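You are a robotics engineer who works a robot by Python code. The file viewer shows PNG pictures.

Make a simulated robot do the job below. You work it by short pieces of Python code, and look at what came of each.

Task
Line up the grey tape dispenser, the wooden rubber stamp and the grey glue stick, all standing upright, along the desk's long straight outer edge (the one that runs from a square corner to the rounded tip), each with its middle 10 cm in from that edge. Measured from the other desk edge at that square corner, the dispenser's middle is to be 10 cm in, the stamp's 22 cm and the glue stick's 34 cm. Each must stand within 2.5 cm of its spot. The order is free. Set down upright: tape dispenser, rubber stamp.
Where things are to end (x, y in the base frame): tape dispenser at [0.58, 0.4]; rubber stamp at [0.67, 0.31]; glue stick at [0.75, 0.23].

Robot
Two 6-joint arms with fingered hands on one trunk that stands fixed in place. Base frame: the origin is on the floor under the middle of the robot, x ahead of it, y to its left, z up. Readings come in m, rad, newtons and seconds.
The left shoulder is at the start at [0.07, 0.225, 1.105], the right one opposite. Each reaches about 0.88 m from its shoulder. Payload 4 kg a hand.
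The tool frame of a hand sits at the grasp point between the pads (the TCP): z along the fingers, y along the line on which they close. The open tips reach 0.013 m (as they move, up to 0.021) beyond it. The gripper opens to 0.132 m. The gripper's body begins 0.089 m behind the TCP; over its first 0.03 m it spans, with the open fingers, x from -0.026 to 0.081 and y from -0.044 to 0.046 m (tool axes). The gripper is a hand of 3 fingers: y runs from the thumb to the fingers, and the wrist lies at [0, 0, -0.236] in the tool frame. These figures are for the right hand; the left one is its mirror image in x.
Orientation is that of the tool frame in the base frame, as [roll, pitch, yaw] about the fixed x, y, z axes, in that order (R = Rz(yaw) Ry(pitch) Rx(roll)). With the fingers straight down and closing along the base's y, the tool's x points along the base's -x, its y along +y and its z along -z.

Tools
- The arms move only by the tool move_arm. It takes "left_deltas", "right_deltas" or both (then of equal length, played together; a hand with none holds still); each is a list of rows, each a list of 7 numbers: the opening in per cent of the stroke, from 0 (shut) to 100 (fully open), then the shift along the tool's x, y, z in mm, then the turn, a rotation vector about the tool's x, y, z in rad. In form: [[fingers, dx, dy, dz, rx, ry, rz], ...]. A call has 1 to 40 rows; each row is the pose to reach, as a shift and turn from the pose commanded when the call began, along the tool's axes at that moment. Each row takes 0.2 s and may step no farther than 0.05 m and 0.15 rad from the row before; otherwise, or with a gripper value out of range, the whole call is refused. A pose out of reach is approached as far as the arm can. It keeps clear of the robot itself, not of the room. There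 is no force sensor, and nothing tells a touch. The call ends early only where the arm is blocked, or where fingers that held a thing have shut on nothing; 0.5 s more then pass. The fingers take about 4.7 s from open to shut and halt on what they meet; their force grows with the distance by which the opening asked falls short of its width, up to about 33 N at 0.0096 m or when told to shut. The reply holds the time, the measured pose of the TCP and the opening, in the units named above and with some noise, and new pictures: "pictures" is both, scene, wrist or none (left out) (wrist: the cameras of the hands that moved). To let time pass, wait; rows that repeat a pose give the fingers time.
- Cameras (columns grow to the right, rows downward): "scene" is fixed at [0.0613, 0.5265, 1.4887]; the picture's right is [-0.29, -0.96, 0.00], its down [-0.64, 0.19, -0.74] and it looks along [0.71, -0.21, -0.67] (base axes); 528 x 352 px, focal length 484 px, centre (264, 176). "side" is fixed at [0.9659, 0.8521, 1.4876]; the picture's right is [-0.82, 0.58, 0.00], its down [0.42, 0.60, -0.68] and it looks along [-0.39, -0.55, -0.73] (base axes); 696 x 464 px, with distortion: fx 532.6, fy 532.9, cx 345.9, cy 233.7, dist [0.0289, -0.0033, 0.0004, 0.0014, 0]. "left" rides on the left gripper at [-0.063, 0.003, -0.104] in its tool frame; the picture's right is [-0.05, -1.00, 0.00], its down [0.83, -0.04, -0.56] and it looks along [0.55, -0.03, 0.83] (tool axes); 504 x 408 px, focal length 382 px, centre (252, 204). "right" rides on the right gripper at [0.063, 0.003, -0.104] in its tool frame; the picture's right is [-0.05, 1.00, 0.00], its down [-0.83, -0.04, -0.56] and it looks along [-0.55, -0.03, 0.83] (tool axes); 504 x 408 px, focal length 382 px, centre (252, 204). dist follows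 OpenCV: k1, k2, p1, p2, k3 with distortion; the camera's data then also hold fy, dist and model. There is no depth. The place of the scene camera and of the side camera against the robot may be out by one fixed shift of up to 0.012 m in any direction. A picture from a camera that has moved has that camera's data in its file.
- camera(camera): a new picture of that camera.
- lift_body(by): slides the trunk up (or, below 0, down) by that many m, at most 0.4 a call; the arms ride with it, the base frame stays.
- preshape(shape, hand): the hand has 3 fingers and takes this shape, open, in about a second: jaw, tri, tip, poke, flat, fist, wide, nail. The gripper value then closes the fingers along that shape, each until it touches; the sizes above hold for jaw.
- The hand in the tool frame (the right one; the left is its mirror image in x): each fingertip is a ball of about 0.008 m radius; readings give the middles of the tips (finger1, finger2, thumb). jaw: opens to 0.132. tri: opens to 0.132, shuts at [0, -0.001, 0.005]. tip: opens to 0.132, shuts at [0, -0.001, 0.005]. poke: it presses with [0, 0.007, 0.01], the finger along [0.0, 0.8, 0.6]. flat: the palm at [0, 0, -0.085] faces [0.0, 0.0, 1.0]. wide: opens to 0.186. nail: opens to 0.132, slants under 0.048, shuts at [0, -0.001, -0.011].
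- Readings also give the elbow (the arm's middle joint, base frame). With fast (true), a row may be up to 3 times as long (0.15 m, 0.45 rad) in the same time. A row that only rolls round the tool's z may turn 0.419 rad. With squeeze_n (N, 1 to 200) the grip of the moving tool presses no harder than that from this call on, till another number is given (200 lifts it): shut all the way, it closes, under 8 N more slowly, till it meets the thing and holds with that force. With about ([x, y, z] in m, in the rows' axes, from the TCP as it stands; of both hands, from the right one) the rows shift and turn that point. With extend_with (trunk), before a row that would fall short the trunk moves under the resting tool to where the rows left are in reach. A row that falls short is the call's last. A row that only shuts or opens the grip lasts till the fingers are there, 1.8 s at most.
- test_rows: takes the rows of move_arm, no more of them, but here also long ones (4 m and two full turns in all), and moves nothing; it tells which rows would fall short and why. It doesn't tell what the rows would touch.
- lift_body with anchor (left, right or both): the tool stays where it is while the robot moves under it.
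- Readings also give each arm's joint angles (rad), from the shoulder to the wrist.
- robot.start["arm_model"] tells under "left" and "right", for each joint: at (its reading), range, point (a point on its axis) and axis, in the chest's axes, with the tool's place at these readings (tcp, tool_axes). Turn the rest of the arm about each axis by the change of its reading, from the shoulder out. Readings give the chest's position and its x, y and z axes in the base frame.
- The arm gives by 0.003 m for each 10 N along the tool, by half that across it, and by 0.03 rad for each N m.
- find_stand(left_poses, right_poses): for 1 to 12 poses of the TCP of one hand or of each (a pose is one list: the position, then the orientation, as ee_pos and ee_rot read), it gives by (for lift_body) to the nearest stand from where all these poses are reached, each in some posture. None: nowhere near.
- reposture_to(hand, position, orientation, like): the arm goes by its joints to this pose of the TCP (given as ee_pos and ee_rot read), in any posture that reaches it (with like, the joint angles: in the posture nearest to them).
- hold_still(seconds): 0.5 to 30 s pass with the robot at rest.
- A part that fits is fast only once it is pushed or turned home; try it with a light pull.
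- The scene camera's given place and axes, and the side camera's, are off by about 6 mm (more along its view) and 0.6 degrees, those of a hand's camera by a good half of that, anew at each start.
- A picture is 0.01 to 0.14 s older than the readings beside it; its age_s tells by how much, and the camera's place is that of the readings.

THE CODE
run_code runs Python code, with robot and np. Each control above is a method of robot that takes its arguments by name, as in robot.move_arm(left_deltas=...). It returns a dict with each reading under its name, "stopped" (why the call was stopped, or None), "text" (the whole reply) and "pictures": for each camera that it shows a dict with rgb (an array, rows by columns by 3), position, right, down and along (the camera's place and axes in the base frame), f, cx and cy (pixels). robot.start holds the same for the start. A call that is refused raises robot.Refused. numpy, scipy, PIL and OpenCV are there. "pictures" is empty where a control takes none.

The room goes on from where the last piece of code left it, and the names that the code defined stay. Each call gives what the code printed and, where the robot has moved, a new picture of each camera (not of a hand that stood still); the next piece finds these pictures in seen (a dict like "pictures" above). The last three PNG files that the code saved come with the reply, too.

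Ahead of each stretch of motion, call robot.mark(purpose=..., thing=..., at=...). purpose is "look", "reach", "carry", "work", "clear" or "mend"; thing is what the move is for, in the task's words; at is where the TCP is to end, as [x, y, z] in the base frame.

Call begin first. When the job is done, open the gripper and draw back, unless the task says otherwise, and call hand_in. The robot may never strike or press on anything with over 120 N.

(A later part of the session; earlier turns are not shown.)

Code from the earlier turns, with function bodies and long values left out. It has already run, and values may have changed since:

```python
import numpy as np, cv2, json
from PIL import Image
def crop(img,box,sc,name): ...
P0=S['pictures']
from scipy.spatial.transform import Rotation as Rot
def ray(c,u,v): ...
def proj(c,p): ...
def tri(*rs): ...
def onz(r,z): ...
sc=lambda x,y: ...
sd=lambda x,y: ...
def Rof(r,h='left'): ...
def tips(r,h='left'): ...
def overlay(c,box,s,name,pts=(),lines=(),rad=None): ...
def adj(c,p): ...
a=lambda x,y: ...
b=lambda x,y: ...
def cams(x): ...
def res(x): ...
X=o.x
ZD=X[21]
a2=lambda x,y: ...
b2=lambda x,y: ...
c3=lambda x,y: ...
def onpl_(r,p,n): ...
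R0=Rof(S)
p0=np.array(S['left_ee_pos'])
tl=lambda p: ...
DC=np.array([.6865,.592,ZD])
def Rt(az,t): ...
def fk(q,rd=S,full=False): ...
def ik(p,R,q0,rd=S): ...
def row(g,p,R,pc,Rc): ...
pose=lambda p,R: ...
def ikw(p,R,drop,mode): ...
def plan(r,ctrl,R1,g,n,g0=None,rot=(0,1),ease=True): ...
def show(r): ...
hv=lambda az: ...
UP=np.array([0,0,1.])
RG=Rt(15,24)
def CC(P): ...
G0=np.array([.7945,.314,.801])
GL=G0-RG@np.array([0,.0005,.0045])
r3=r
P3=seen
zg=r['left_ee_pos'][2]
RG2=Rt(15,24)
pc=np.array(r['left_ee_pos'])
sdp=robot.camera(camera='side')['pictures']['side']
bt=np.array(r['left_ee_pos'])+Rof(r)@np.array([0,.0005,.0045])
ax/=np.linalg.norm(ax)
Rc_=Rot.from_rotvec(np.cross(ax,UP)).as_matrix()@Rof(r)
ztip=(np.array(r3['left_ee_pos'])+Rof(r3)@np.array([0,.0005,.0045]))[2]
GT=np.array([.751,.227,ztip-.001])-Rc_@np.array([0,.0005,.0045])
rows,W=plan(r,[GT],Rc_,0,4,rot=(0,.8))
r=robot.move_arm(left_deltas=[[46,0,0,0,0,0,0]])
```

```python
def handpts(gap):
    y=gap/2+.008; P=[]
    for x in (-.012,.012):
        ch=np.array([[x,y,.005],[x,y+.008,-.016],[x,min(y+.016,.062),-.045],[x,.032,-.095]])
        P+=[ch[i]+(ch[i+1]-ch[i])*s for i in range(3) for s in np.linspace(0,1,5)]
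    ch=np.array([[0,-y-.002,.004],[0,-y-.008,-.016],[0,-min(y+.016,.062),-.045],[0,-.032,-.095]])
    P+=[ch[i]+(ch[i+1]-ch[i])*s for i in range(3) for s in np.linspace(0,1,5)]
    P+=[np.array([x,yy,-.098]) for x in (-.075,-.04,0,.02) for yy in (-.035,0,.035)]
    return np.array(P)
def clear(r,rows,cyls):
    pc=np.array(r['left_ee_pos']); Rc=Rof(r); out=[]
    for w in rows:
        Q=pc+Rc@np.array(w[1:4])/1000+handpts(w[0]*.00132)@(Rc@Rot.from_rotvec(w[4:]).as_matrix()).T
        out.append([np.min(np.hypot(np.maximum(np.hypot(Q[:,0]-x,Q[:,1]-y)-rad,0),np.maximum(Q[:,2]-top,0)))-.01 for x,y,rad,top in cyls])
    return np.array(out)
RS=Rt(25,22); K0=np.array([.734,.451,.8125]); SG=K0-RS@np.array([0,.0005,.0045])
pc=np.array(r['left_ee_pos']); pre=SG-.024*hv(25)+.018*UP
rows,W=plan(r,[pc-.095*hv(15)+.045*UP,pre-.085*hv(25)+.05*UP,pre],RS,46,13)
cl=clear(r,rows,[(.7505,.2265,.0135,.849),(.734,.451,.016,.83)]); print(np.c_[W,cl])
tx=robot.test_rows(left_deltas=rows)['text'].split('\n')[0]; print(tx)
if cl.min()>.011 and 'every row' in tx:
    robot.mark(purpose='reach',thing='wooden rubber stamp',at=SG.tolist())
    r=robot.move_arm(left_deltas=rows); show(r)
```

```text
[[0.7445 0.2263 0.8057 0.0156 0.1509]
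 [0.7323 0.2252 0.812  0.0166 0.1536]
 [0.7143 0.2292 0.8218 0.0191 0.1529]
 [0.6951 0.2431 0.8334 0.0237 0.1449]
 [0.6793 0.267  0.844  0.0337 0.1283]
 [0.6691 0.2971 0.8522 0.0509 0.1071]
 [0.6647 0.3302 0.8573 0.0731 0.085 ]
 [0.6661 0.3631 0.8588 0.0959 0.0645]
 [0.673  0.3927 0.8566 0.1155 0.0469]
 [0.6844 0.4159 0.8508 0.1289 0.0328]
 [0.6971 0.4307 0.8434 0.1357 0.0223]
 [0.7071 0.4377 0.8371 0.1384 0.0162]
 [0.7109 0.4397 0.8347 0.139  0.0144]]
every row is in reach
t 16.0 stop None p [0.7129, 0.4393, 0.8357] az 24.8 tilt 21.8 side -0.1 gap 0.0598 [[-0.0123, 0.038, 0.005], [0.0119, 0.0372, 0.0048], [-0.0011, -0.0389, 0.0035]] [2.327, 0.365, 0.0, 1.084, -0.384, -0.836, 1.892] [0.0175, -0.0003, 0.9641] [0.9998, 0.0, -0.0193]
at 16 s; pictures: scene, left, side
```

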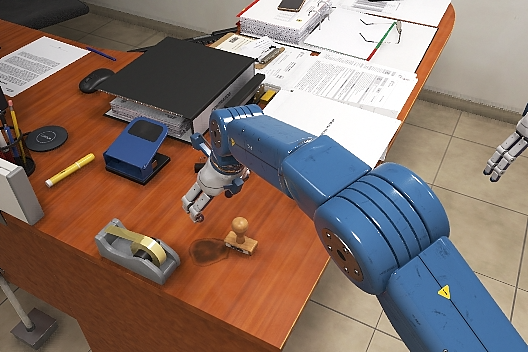

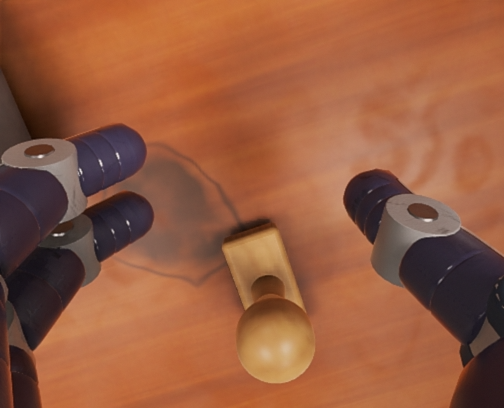

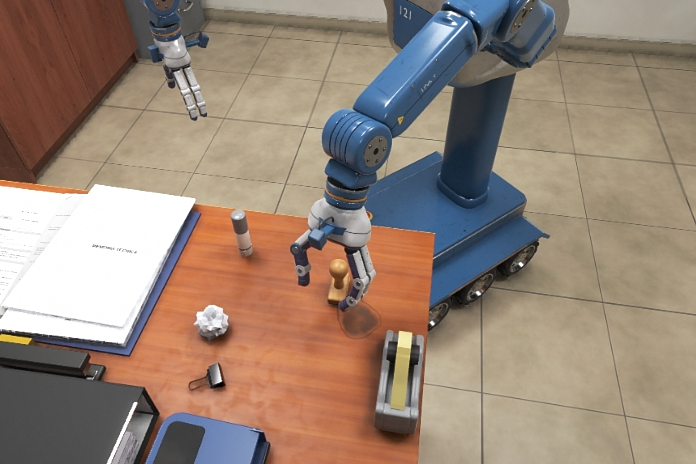

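```python
P5=seen; r5=r; C5=CC(P5)
crop(P5['scene']['rgb'],(170,170,280,270),9,'a.png')
crop(P5['side']['rgb'],(290,230,400,340),9,'b.png')
lp=robot.camera(camera='left')['pictures']['left']
crop(lp['rgb'],(170,190,370,400),5,'c.png')
print(np.abs(lp['rgb'].astype(int)-P5['left']['rgb']).mean())
for nm,bx in (('disp',(370,325,430,440)),('paper',(190,300,235,345)),('clip',(185,360,230,395))):
    print(nm,np.abs(P5['side']['rgb'][bx[1]:bx[3],bx[0]:bx[2]].astype(int)-P0['side']['rgb'][bx[1]:bx[3],bx[0]:bx[2]]).mean())
```

```text
7.33416977902272
disp 6.610338164251208
paper 4.245432098765432
clip 1.1883597883597883
at 16 s; pictures: a.png, b.png, c.png
```

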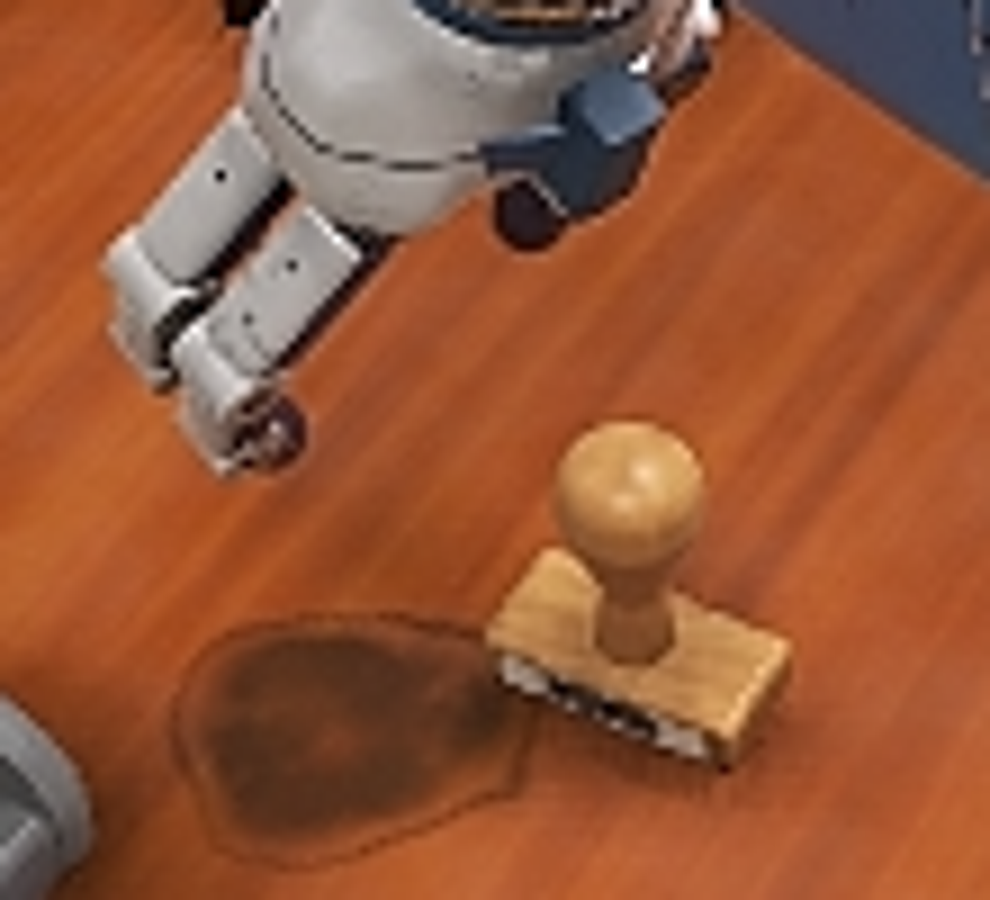

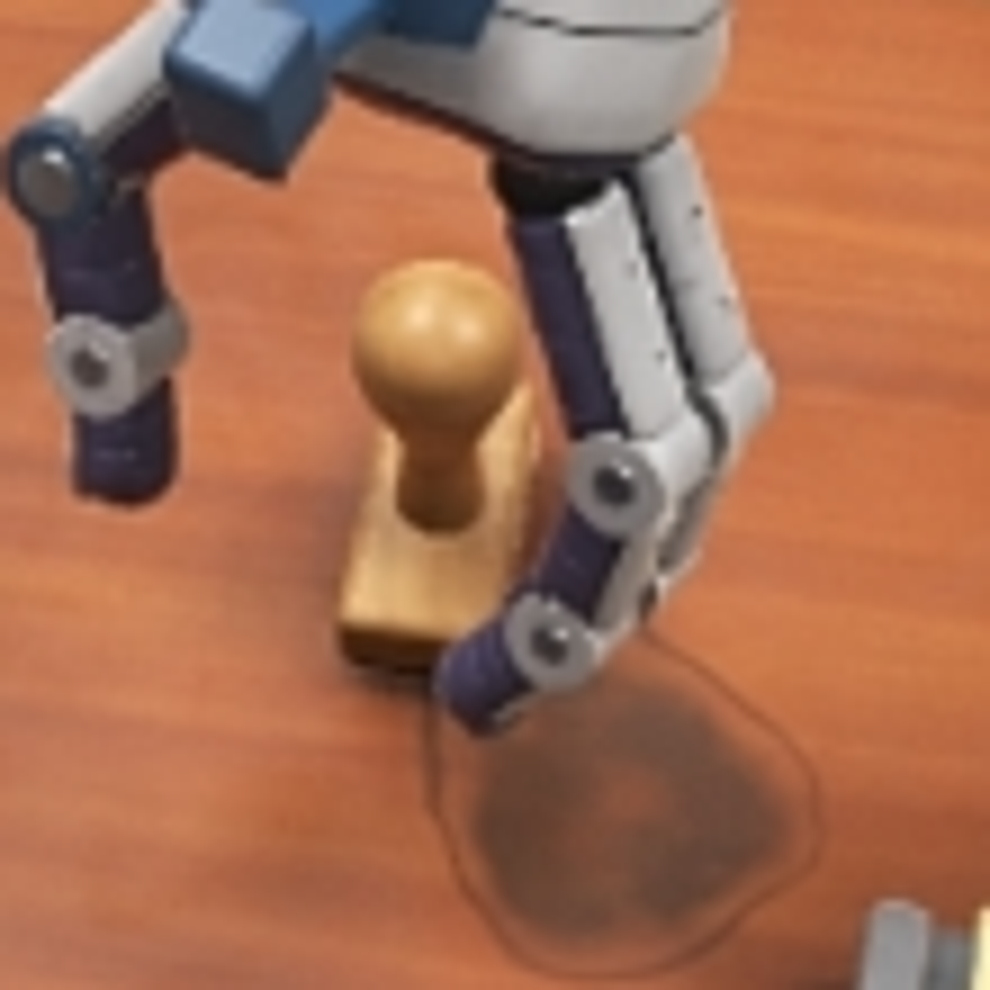

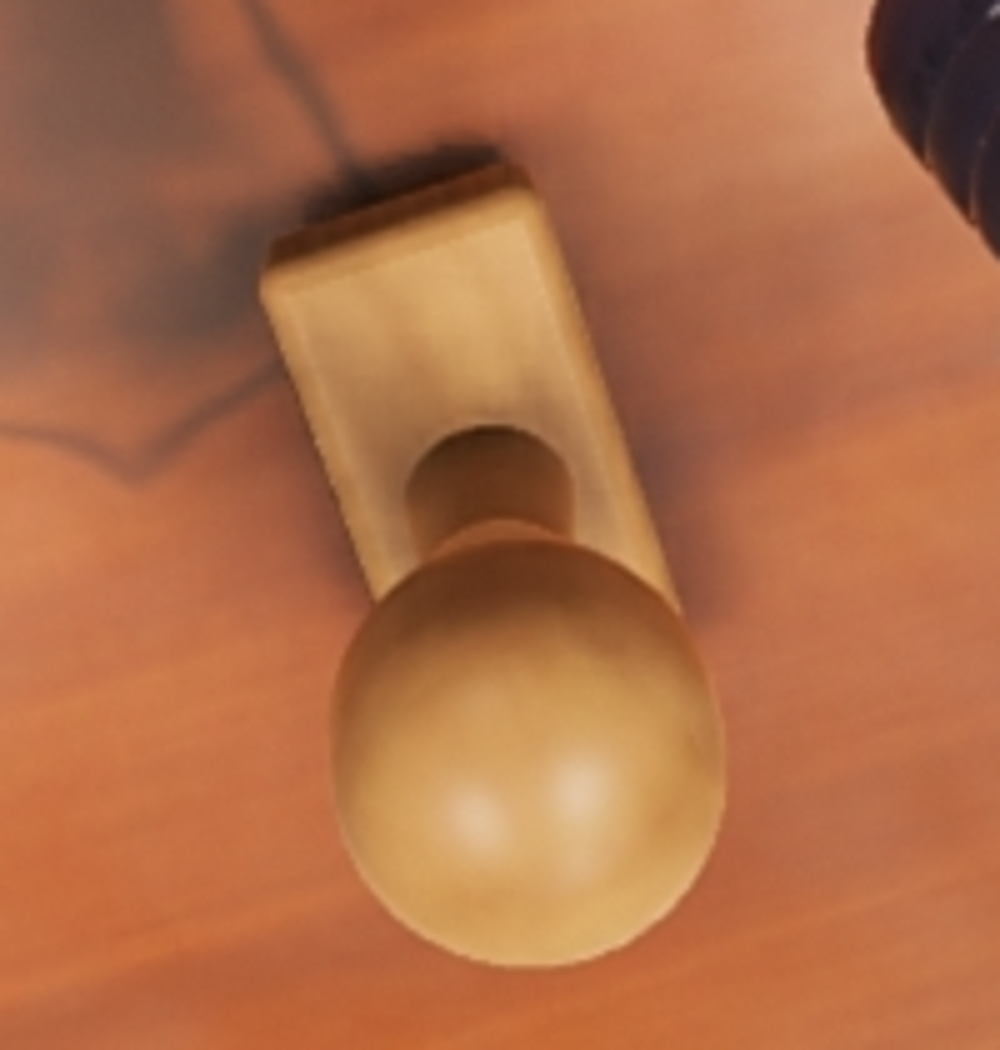

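```python
ra=ray(C5['scene'],170+631/9,170+495/9); rb=ray(C5['side'],290+438/9,230+343/9); rc=ray(lp,170+528/5+9,190+752/5-7)
print(tri(ra,rb),tri(ra,rb,rc),onz(rc,.8137),onz(ray(lp,170+528/5,190+752/5),.8137))
Kn=tri(ra,rb)[0]; print('knob d',168/9/532.6*((Kn-C5['side']['position'])@C5['side']['along']))
print('glue',onz(ray(C5['side'],239,215.5),.847))
crop(P5['side']['rgb'],(215,195,275,265),12,'b.png')
pc=np.array(r['left_ee_pos']); Rc=Rof(r)
for t in (4,6,8,10,12):
    print(t,robot.test_rows(left_deltas=[row(50,p,Rt(25,t),pc,Rc) for p in (Kn,Kn+.025*UP,[.667,.31,.816])])['text'].split('\n')[0], ikw(Kn,Rt(25,t),.14,'fix')[0], ikw([.667,.31,.816],Rt(25,t),.14,'fix')[0])
```

```text
(array([0.662 , 0.4002, 0.8134]), [3.567605877087351e-05, 3.56760587708147e-05]) (array([0.662 , 0.3994, 0.8134]), [0.0007974743564925167, 0.0006505360873313267, 0.0014134682514602291]) [0.6622 0.3981 0.8137] [0.6577 0.3998 0.8137]
knob d 0.030369816382507738
glue [0.7499 0.2317 0.847 ]
4 every row is in reach [ 2.2562  0.3292  0.      0.9902 -0.2333 -1.161   1.8257] [ 2.2928  0.1592  0.      1.0934 -0.1392 -1.112   1.9405]
6 every row is in reach [ 2.2894  0.3327  0.      1.0528 -0.259  -1.0989  1.8463] [ 2.3204  0.1568  0.      1.1478 -0.1583 -1.0536  1.9575]
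8 every row is in reach [ 2.32    0.3362  0.      1.1115 -0.2863 -1.0387  1.8688] [ 2.3463  0.1542  0.      1.1995 -0.1787 -0.9963  1.9762]
10 every row is in reach [ 2.3484  0.3398  0.      1.1669 -0.3157 -0.9802  1.8935] [ 2.3704  0.1513  0.      1.2489 -0.2007 -0.9401  1.997 ]
12 every row is in reach [ 2.3748  0.3433  0.      1.2195 -0.3475 -0.9232  1.9208] [ 2.3929  0.1483  0.      1.2962 -0.2247 -0.8849  2.0202]
at 16 s; pictures: scene, side, b.png
```

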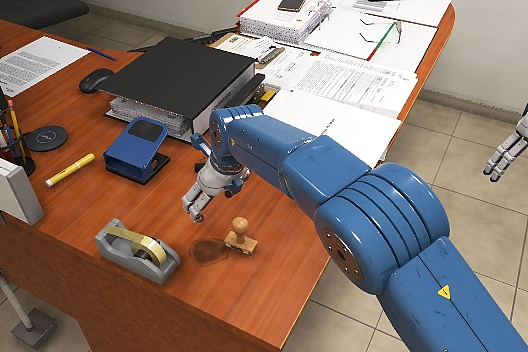

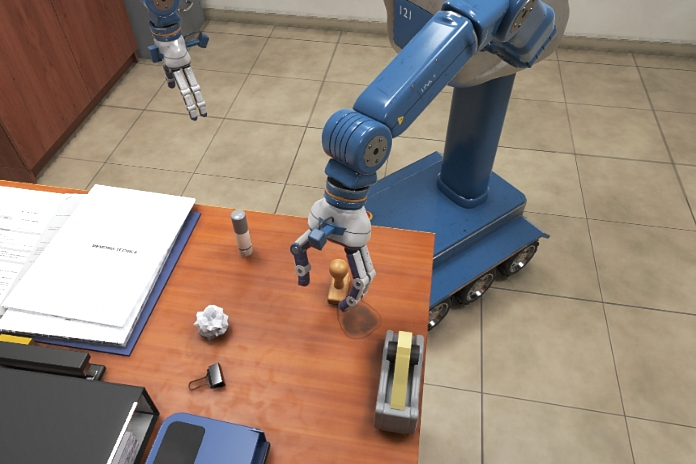

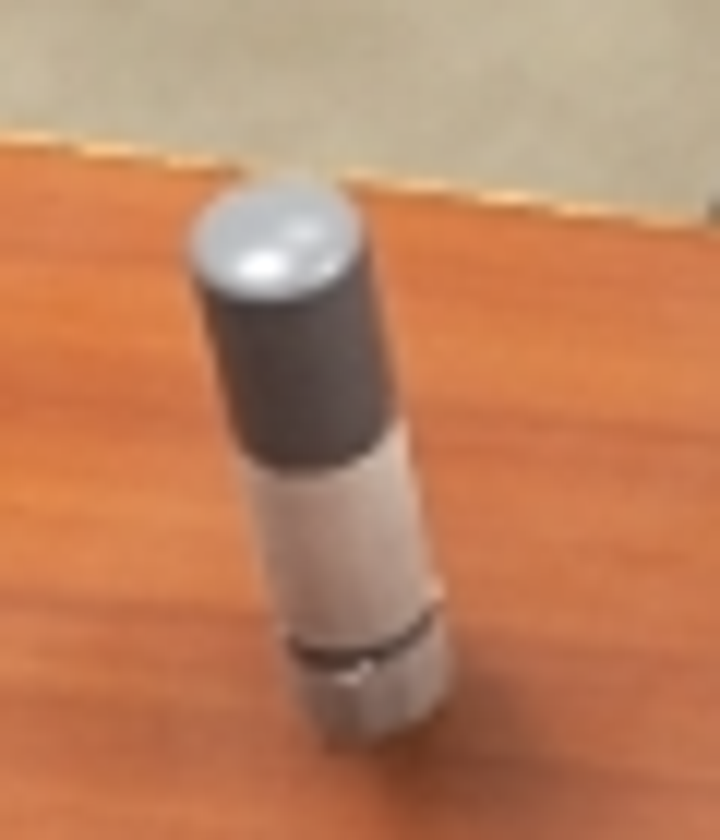

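```python
K0=np.array([.6622,.399,.8118]); SG=K0-RS@np.array([0,.0005,.0045])
rows,W=plan(r,[SG+.03*hv(25)+.015*UP,SG],RS,lambda s:46 if s<.6 else 40,6)
cl=clear(r,rows,[(.662,.399,.016,.83)]); print(np.c_[W,cl])
assert cl.min()>.006
robot.mark(purpose='reach',thing='wooden rubber stamp',at=SG.tolist())
r=robot.move_arm(left_deltas=rows,pictures='wrist'); show(r); print(SG)
c=dict(r['pictures']['left']); c['cx']-=10; c['cy']+=8
overlay(c,(100,80,400,320),3,'a.png',[np.array(r['left_ee_pos'])+Rof(r)@np.array([0,.0005,.0045])+.0016*UP],rad=.0152)
```

```text
[[0.7095 0.4354 0.835  0.039 ]
 [0.7006 0.4262 0.8328 0.0311]
 [0.6884 0.4153 0.8287 0.0212]
 [0.6754 0.4059 0.8233 0.0094]
 [0.6651 0.3999 0.8182 0.0084]
 [0.6609 0.3978 0.816  0.0095]]
t 17.7 stop None p [0.6605, 0.3959, 0.8138] az 24.8 tilt 21.8 side -0.1 gap 0.052 [[-0.0119, 0.0338, 0.0059], [0.0123, 0.0339, 0.0048], [-0.0003, -0.0355, 0.0036]] [2.494, 0.36, 0.0, 1.468, -0.565, -0.66, 2.122] [0.0175, -0.0003, 0.9641] [0.9998, 0.0, -0.0192]
[0.6609 0.3978 0.816 ]
at 18 s; pictures: scene, left, side, a.png
```

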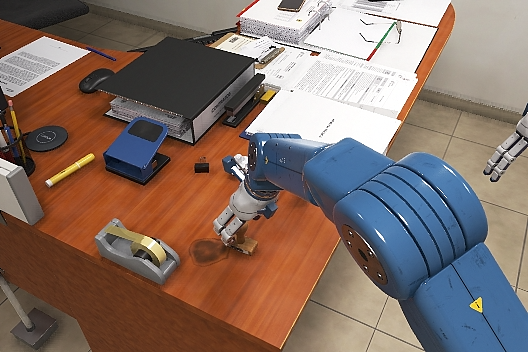

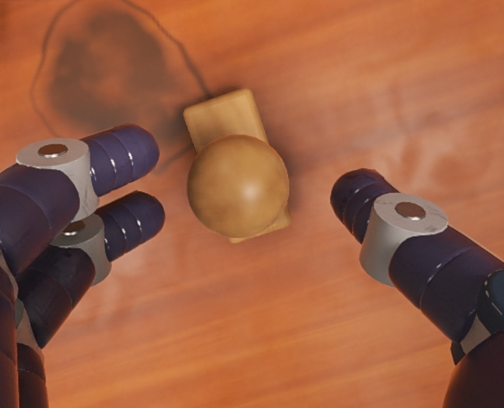

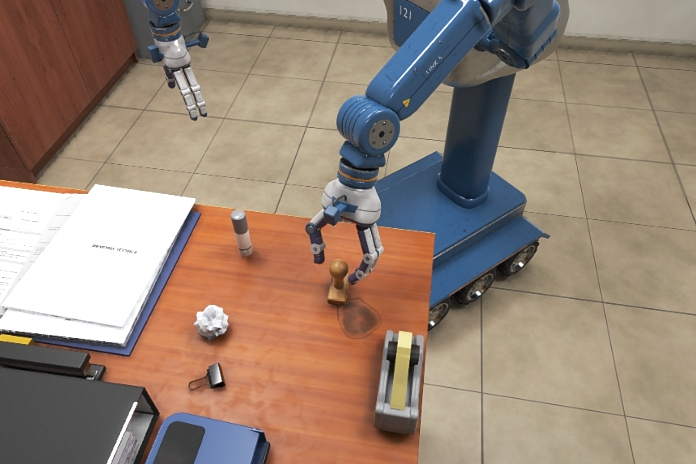

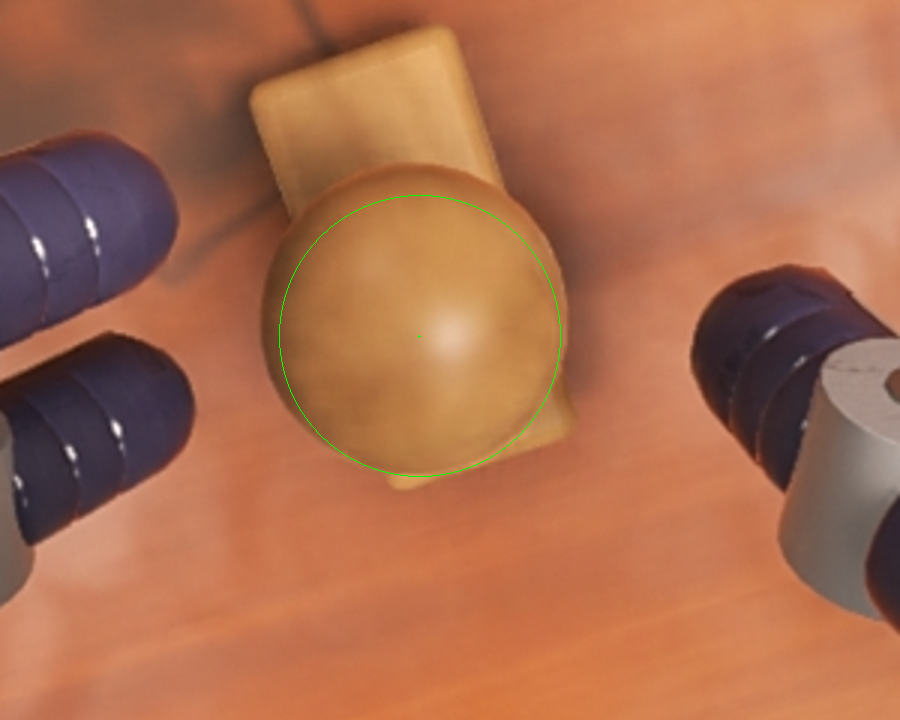

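```python
r=robot.camera(camera='left'); show(r)
pc=np.array(r['left_ee_pos']); Rc=Rof(r)
w=row(0,SG,Rc,pc,Rc); print(w)
r=robot.move_arm(left_deltas=[w,w],squeeze_n=10); show(r)
sdp=robot.camera(camera='side')['pictures']['side']; crop(sdp['rgb'],(290,230,400,340),9,'b.png')
```

```text
Traceback (most recent call last):
  File "code21", line 2, in <module>
    r=robot.camera(camera='left'); show(r)
                                   ~~~~^^^
  File "code11", line 16, in show
    R=Rof(r); print('t',r['time'],'stop',r['stopped'],'p',r['left_ee_pos'],'az %.1f tilt %.1f side %.1f'%(np.degrees(np.arctan2(-R[0,1],R[1,1])),np.degrees(np.arcsin(-R[2,0])),np.degrees(np.arcsin(R[2,1]))),'gap',r['left_finger_gap'],r['left_fingertips'],r['left_joint angles'],r['chest position'],r['chest axes'][0])
  File "code4", line 3, in Rof
    def Rof(r,h='left'): return Rot.from_euler('xyz',r[h+'_ee_rot']).as_matrix()
                                                     ~^^^^^^^^^^^^^
KeyError: 'left_ee_rot'
at 18 s; pictures: none, as the robot has not moved
```

```python
camM=lambda c:np.column_stack([c['right'],c['down'],c['along']])
RTC=R0.T@camM(P0['left']); PTC=R0.T@(P0['left']['position']-p0); print(PTC)
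def now():
    ps=[];Rs=[]
    for i in range(3):
        c=robot.camera(camera='left')['pictures']['left']; R=Rot.from_matrix(camM(c)@RTC.T); Rs.append(R.as_quat()); ps.append(c['position']-R.as_matrix()@PTC)
    return {'left_ee_pos':np.mean(ps,0),'left_ee_rot':Rot.from_quat(Rs).mean().as_euler('xyz'),'all':np.array(ps)}
n=now(); print(n, SG, r['text'])
```

```text
[-0.0632  0.0031 -0.1035]
{'left_ee_pos': array([0.6612, 0.3965, 0.8143]), 'left_ee_rot': array([ 3.1399,  0.3828, -2.7074]), 'all': array([[0.6612, 0.3965, 0.8143],
       [0.6612, 0.3965, 0.8143],
       [0.6612, 0.3965, 0.8143]])} [0.6609 0.3978 0.816 ] taken
at 18 s; pictures: none, as the robot has not moved
```

```python
pc=np.array(n['left_ee_pos']); Rc=Rof(n)
w=row(0,pc+[.0006,.0014,.0014],Rc,pc,Rc)
r=robot.move_arm(left_deltas=[w,w],squeeze_n=10); show(r)
sdp=robot.camera(camera='side')['pictures']['side']; crop(sdp['rgb'],(290,230,400,340),9,'b.png')
```

```text
t 19.4 stop None p [0.6613, 0.3982, 0.8177] az 24.8 tilt 22.6 side -0.1 gap 0.0223 [[-0.0123, 0.0196, 0.0059], [0.0118, 0.0194, 0.0048], [-0.0001, -0.021, 0.0041]] [2.503, 0.365, 0.0, 1.48, -0.586, -0.646, 2.135] [0.0175, -0.0003, 0.9641] [0.9998, 0.0, -0.0192]
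at 19 s; pictures: scene, left, side, b.png
```

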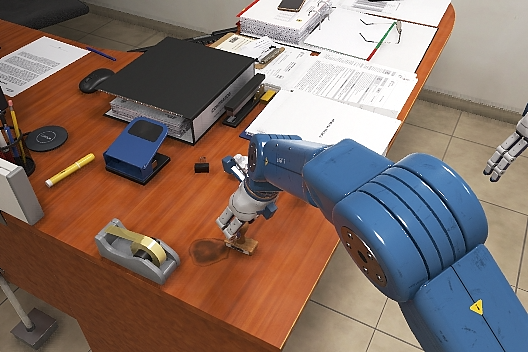

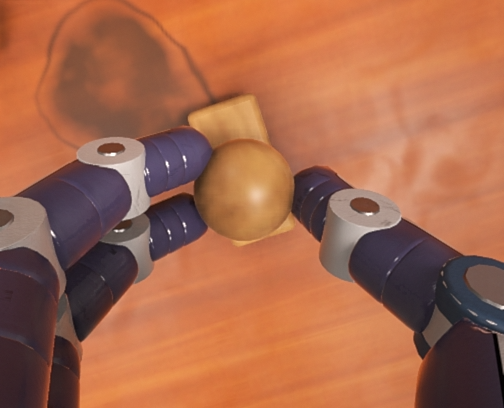

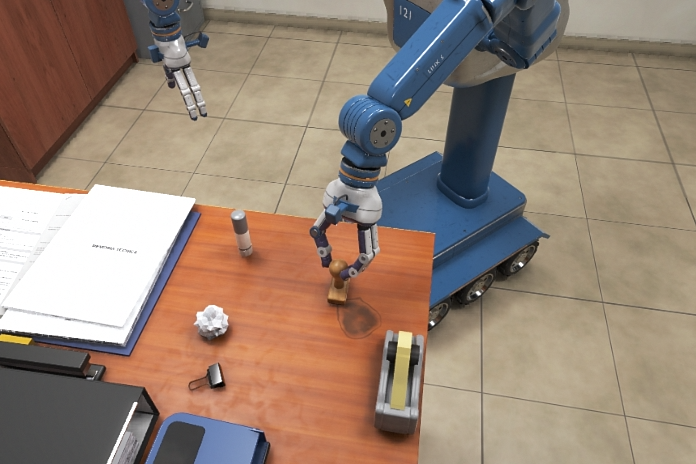

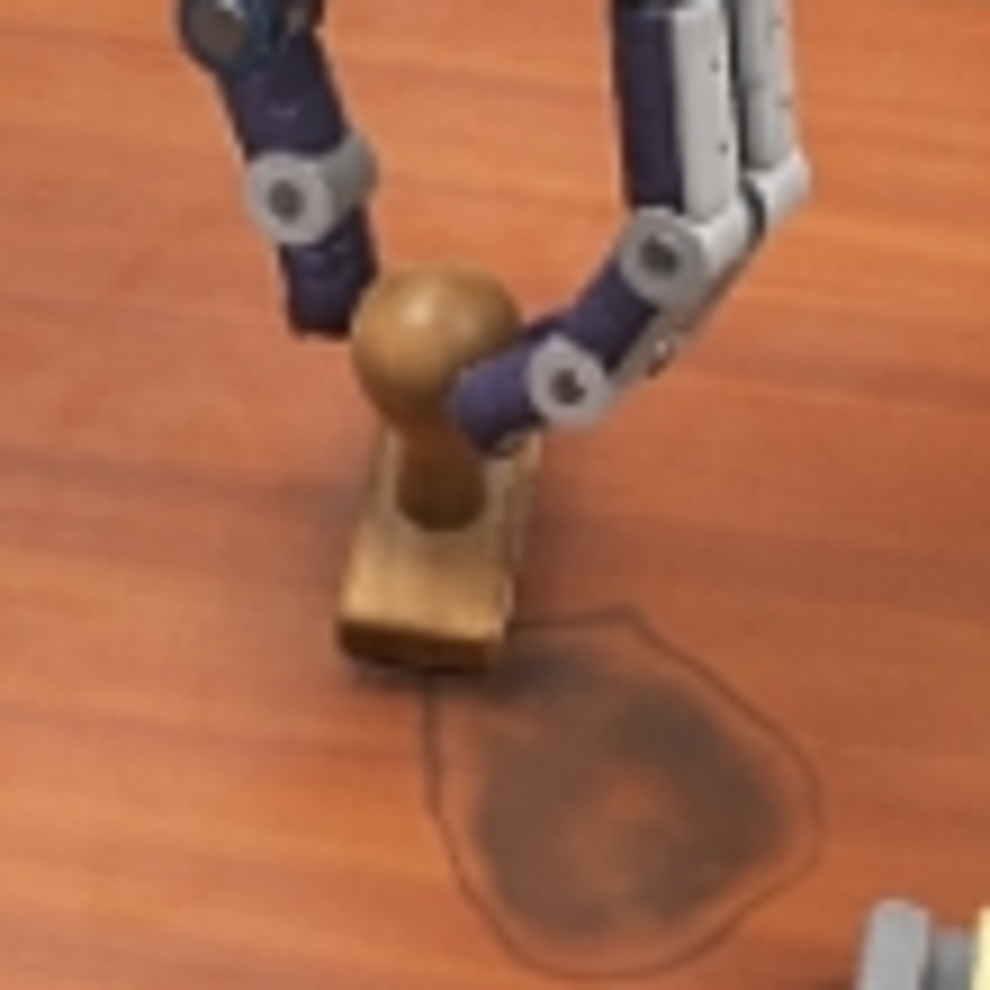

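```python
r6=r; pc=np.array(r['left_ee_pos']); ST=pc+[.0045,-.087,0]
rows,W=plan(r,[pc+.035*UP,ST+.04*UP,ST],Rof(r),0,11)
tx=robot.test_rows(left_deltas=rows)['text'].split('\n')[0]; print(tx, clear(r,[[20]+w[1:] for w in rows],[(.7505,.229,.0135,.849)]).min())
assert 'every row' in tx
robot.mark(purpose='carry',thing='wooden rubber stamp',at=ST.tolist())
r=robot.move_arm(left_deltas=rows); show(r)
sdp=robot.camera(camera='side')['pictures']['side']; overlay(adj(sdp,X[6:12]),(260,195,370,305),9,'b.png',[[.6665,.312,.8135],[.6665,.312,.767]])
```

```text
every row is in reach 0.07063096194444907
t 22.0 stop None p [0.6648, 0.3118, 0.8161] az 24.9 tilt 22.4 side -0.0 gap 0.0215 [[-0.0122, 0.0187, 0.0063], [0.0118, 0.0194, 0.0048], [-0.0001, -0.021, 0.0041]] [2.499, 0.134, 0.0, 1.534, -0.414, -0.604, 2.204] [0.0175, -0.0004, 0.9641] [0.9998, 0.0, -0.0193]
at 22 s; pictures: scene, left, side, b.png
```

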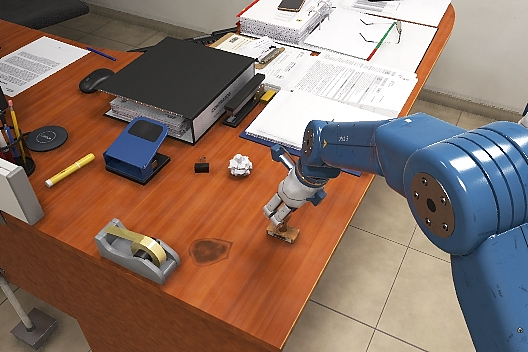

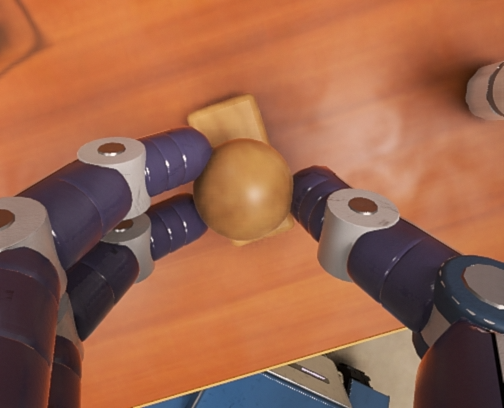

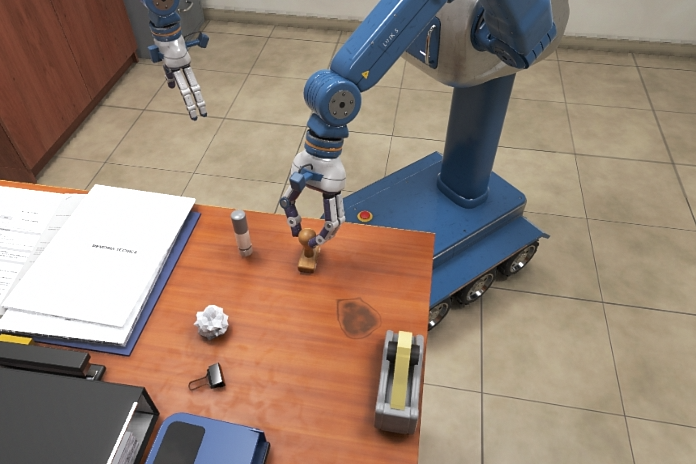

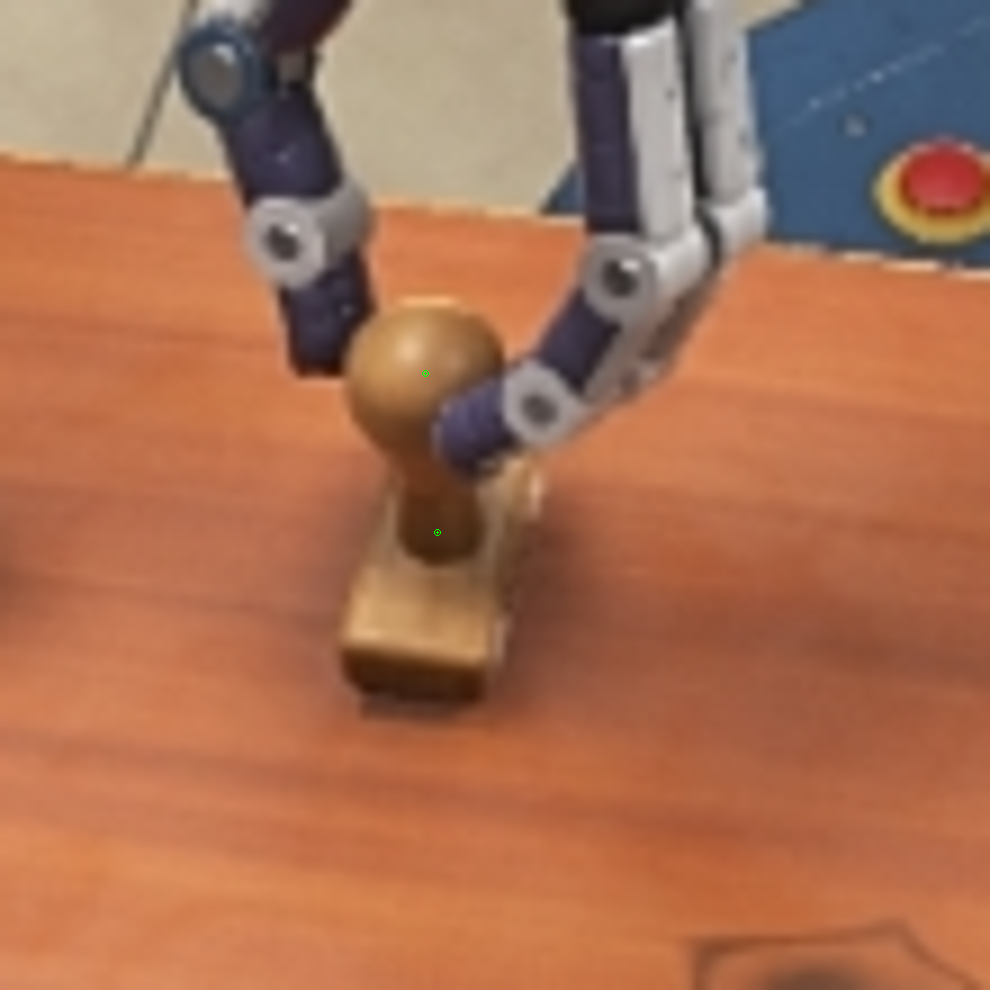

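```python
RDp=Rt(45.7,22); D0=DC-.008*hv(45.7)+.019*UP; DG=D0-RDp@np.array([0,-.001,.0045])
pc=np.array(r['left_ee_pos']); pre=DG+.068*UP-.012*hv(45.7)
rows,W=plan(r,[pc+.11*UP-.02*hv(25),pre+.06*UP-.03*hv(60),pre],RDp,68,14,rot=(.1,.9))
cl=clear(r,[[45]+w[1:] for w in rows],[(.7505,.229,.0135,.849),(.6665,.312,.016,.83)]); print(np.c_[W,cl])
tx=robot.test_rows(left_deltas=rows)['text'].split('\n')[0]; print(tx)
assert 'every row' in tx and cl.min()>.009
robot.mark(purpose='clear',thing='wooden rubber stamp',at=pc.tolist())
r=robot.move_arm(left_deltas=[[42,0,0,0,0,0,0]]); show(r)
robot.mark(purpose='reach',thing='grey tape dispenser',at=DG.tolist())
r=robot.move_arm(left_deltas=rows); show(r)
```

```text
[[0.664  0.3116 0.8207 0.0589 0.013 ]
 [0.662  0.3128 0.8337 0.0612 0.0112]
 [0.6591 0.3202 0.8521 0.0682 0.0126]
 [0.6566 0.3382 0.8703 0.0835 0.0266]
 [0.6551 0.3651 0.8835 0.1071 0.0401]
 [0.6547 0.3971 0.8909 0.1352 0.0584]
 [0.6553 0.4313 0.8934 0.1644 0.0841]
 [0.6566 0.4655 0.8918 0.1928 0.1128]
 [0.6586 0.4979 0.8867 0.2188 0.1405]
 [0.6612 0.5268 0.8787 0.2422 0.1638]
 [0.6641 0.5503 0.8684 0.2616 0.1816]
 [0.6671 0.5667 0.8571 0.2745 0.1929]
 [0.6696 0.5751 0.8473 0.2807 0.1981]
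 [0.6706 0.5772 0.8432 0.282  0.1991]]
every row is in reach
t 23.2 stop None p [0.6649, 0.3121, 0.8165] az 24.9 tilt 22.4 side -0.0 gap 0.0561 [[-0.0118, 0.0358, 0.0055], [0.0116, 0.0357, 0.0054], [0.0, -0.0369, 0.0043]] [2.499, 0.136, 0.0, 1.534, -0.414, -0.604, 2.203] [0.0175, -0.0003, 0.9641] [0.9998, 0.0, -0.0192]
t 26.9 stop None p [0.6688, 0.5776, 0.8444] az 45.9 tilt 21.6 side 0.2 gap 0.0875 [[-0.0118, 0.0533, 0.005], [0.0126, 0.0521, 0.0053], [0.0004, -0.0538, 0.0045]] [2.279, 0.555, 0.0, 0.873, -0.546, -0.993, 2.091] [0.0175, -0.0003, 0.9641] [0.9998, 0.0, -0.0193]
at 27 s; pictures: scene, left, side
```

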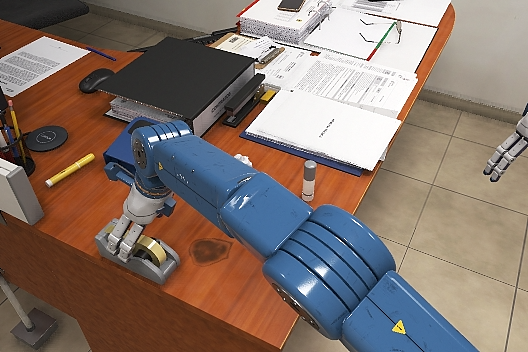

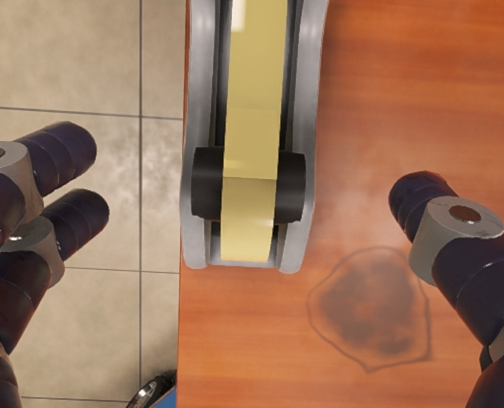

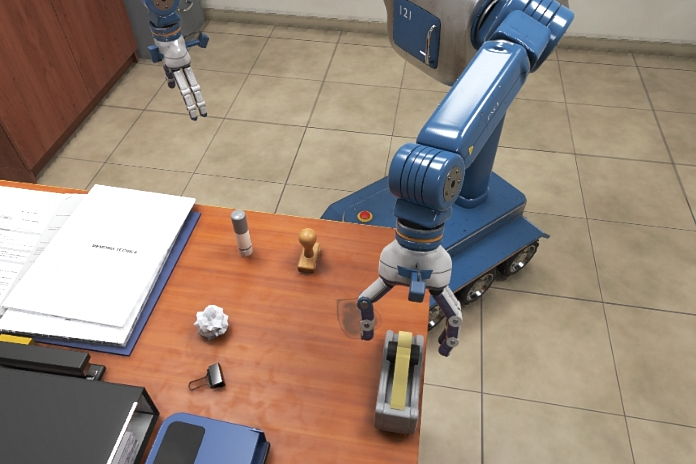

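```python
P7=seen; c=dict(P7['left']); c['position']=c['position']+.0033*c['right']-.0026*c['down']
ey=hv(135.7)
for nm,u,z in [('hubL',(192,183),.797),('hubR',(306,188),.797),('wallL',(181,182),.795),('wallR',(314,188),.795),('rearL',(184,264),.772),('rearR',(302,268),.772),('tapeL',(232,0),.81),('tapeR',(287,0),.81),('seamL',(223,176),.82),('seamR',(276,179),.82),('midL',(187,60),.776),('midR',(320,60),.776),('desk',(176,400),ZD),('desk',(184,100),ZD)]:
    p=onz(ray(c,*u),z)-DC; print(nm,round(p@hv(45.7),4),round(p@ey,4))
```

```text
hubL -0.0261 0.0246
hubR -0.0259 -0.0262
wallL -0.0263 0.0298
wallR -0.0261 -0.0302
rearL -0.0742 0.0314
rearR -0.0736 -0.0318
tapeL 0.0456 0.0093
tapeR 0.0467 -0.0112
seamL -0.019 0.0097
seamR -0.0192 -0.0106
midL 0.0283 0.0308
midR 0.0317 -0.0314
desk -0.1745 0.0383
desk 0.0112 0.0357
at 27 s; pictures: none, as the robot has not moved
```

```python
rows,W=plan(r,[DG],RDp,lambda s:68 if s<.6 else 62,6)
rows.append([0]+rows[-1][1:])
tx=robot.test_rows(left_deltas=rows)['text'].split('\n')[0]; print(tx); assert 'every row' in tx
r=robot.move_arm(left_deltas=rows,squeeze_n=25); show(r); print(DG,tips(r))
crop(robot.camera(camera='scene')['pictures']['scene']['rgb'],(85,195,195,295),9,'a.png')
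crop(robot.camera(camera='side')['pictures']['side']['rgb'],(345,310,465,445),7,'b.png')
```

```text
every row is in reach
t 30.4 stop None p [0.6814, 0.5872, 0.7741] az 45.6 tilt 22.1 side 0.1 gap 0.0524 [[-0.0118, 0.0356, 0.0053], [0.0113, 0.035, 0.0047], [-0.0002, -0.0337, 0.0046]] [2.122, 0.562, 0.0, 0.827, -0.485, -0.873, 2.07] [0.0177, -0.0002, 0.9641] [0.9998, 0.0, -0.0195]
[0.679  0.5858 0.7752] [array([0.665 , 0.6213, 0.7737]), array([0.6503, 0.6055, 0.7656]), array([0.7068, 0.565 , 0.7699])]
at 30 s; pictures: scene, left, side, a.png, b.png
```

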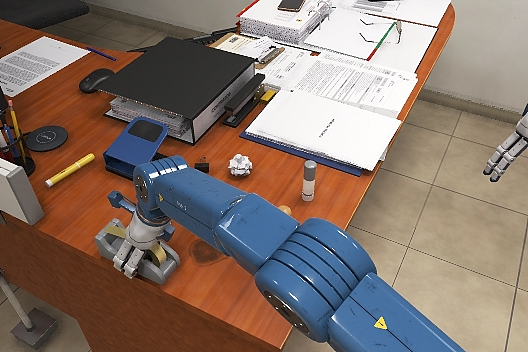

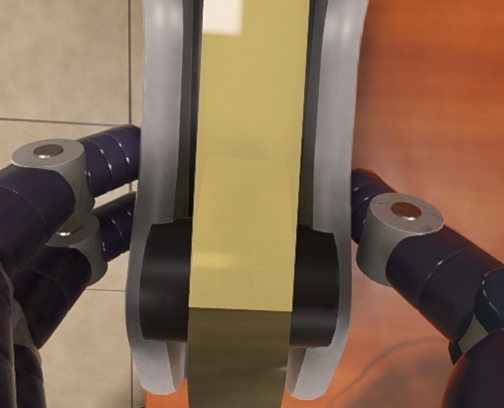

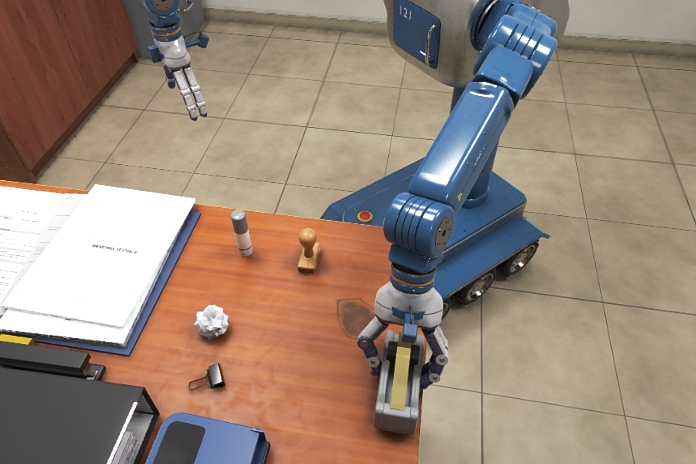

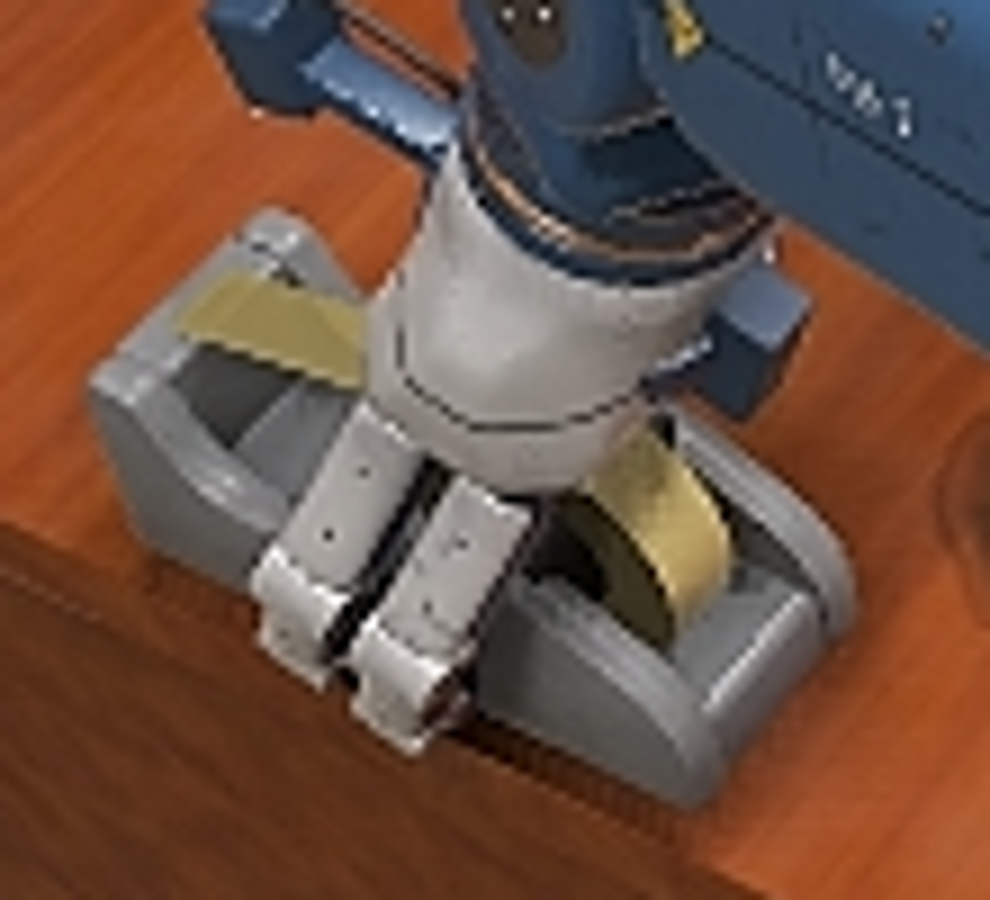

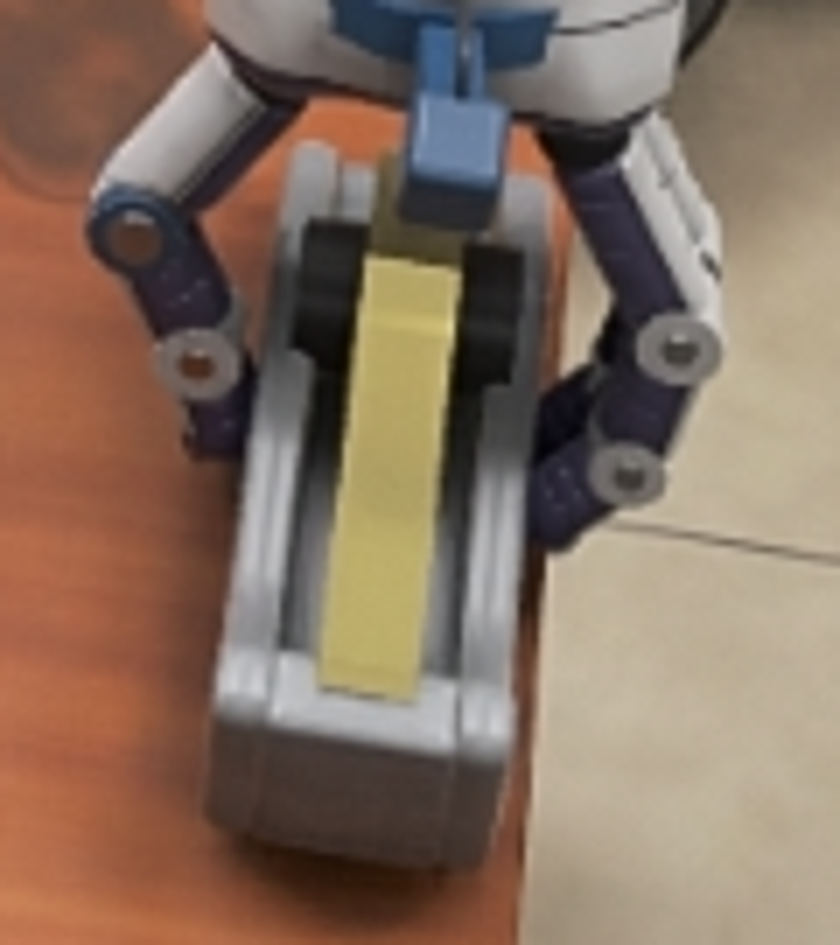

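```python
r8=r; P8=seen; pc=np.array(r['left_ee_pos']); Rc=Rof(r); offD=Rc.T@(DC-pc)
RT=Rot.from_rotvec([0,0,np.radians(-.6)]).as_matrix()@Rc
DT=np.array([.5805,.3975,ZD])-RT@offD
rows,W=plan(r,[pc+.04*UP,DT+.04*UP+.04*hv(55),DT+.011*UP],RT,0,13)
tx=robot.test_rows(left_deltas=rows+[row(0,DT,RT,pc,Rc)])['text'].split('\n')[0]; print(tx,W); assert 'every row' in tx
robot.mark(purpose='carry',thing='grey tape dispenser',at=DT.tolist())
r=robot.move_arm(left_deltas=rows); show(r)
def dbox(r):
    p=np.array(r['left_ee_pos']); M=Rof(r)@Rof(r8).T
    f=lambda q:p+M@(np.array(q)-np.array(r8['left_ee_pos']))
    return [f(q) for q in ([.6165,.5594,.752],[.7173,.6626,.752],[.7565,.6251,.752],[.7248,.6444,.8066],[.7381,.6325,.8066],[.6651,.5835,.82],[.679,.572,.821])]
overlay(adj(robot.camera(camera='scene')['pictures']['scene'],X[:6]),(195,200,315,310),8,'a.png',dbox(r))
overlay(adj(robot.camera(camera='side')['pictures']['side'],X[6:12]),(315,195,435,325),8,'b.png',dbox(r))
```

```text
every row is in reach [[0.6811 0.5867 0.778 ]
 [0.6781 0.5808 0.7867]
 [0.6713 0.5676 0.7945]
 [0.6618 0.5494 0.8001]
 [0.6505 0.5279 0.8036]
 [0.6382 0.5045 0.8054]
 [0.6254 0.4806 0.8055]
 [0.6128 0.4573 0.804 ]
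 [0.6011 0.436  0.8011]
 [0.5907 0.4178 0.7969]
 [0.5826 0.4039 0.792 ]
 [0.5772 0.3955 0.7873]
 [0.5754 0.3928 0.7851]]
t 34.1 stop None p [0.5743, 0.3925, 0.7851] az 45.3 tilt 22.1 side -0.1 gap 0.0524 [[-0.0118, 0.0356, 0.0053], [0.0113, 0.035, 0.0047], [-0.0002, -0.0337, 0.0046]] [2.634, 0.396, 0.0, 1.833, -1.011, -0.634, 2.904] [0.0196, 0.0006, 0.9652] [0.9998, 0.0, -0.0198]
at 34 s; pictures: scene, left, side, a.png, b.png
```

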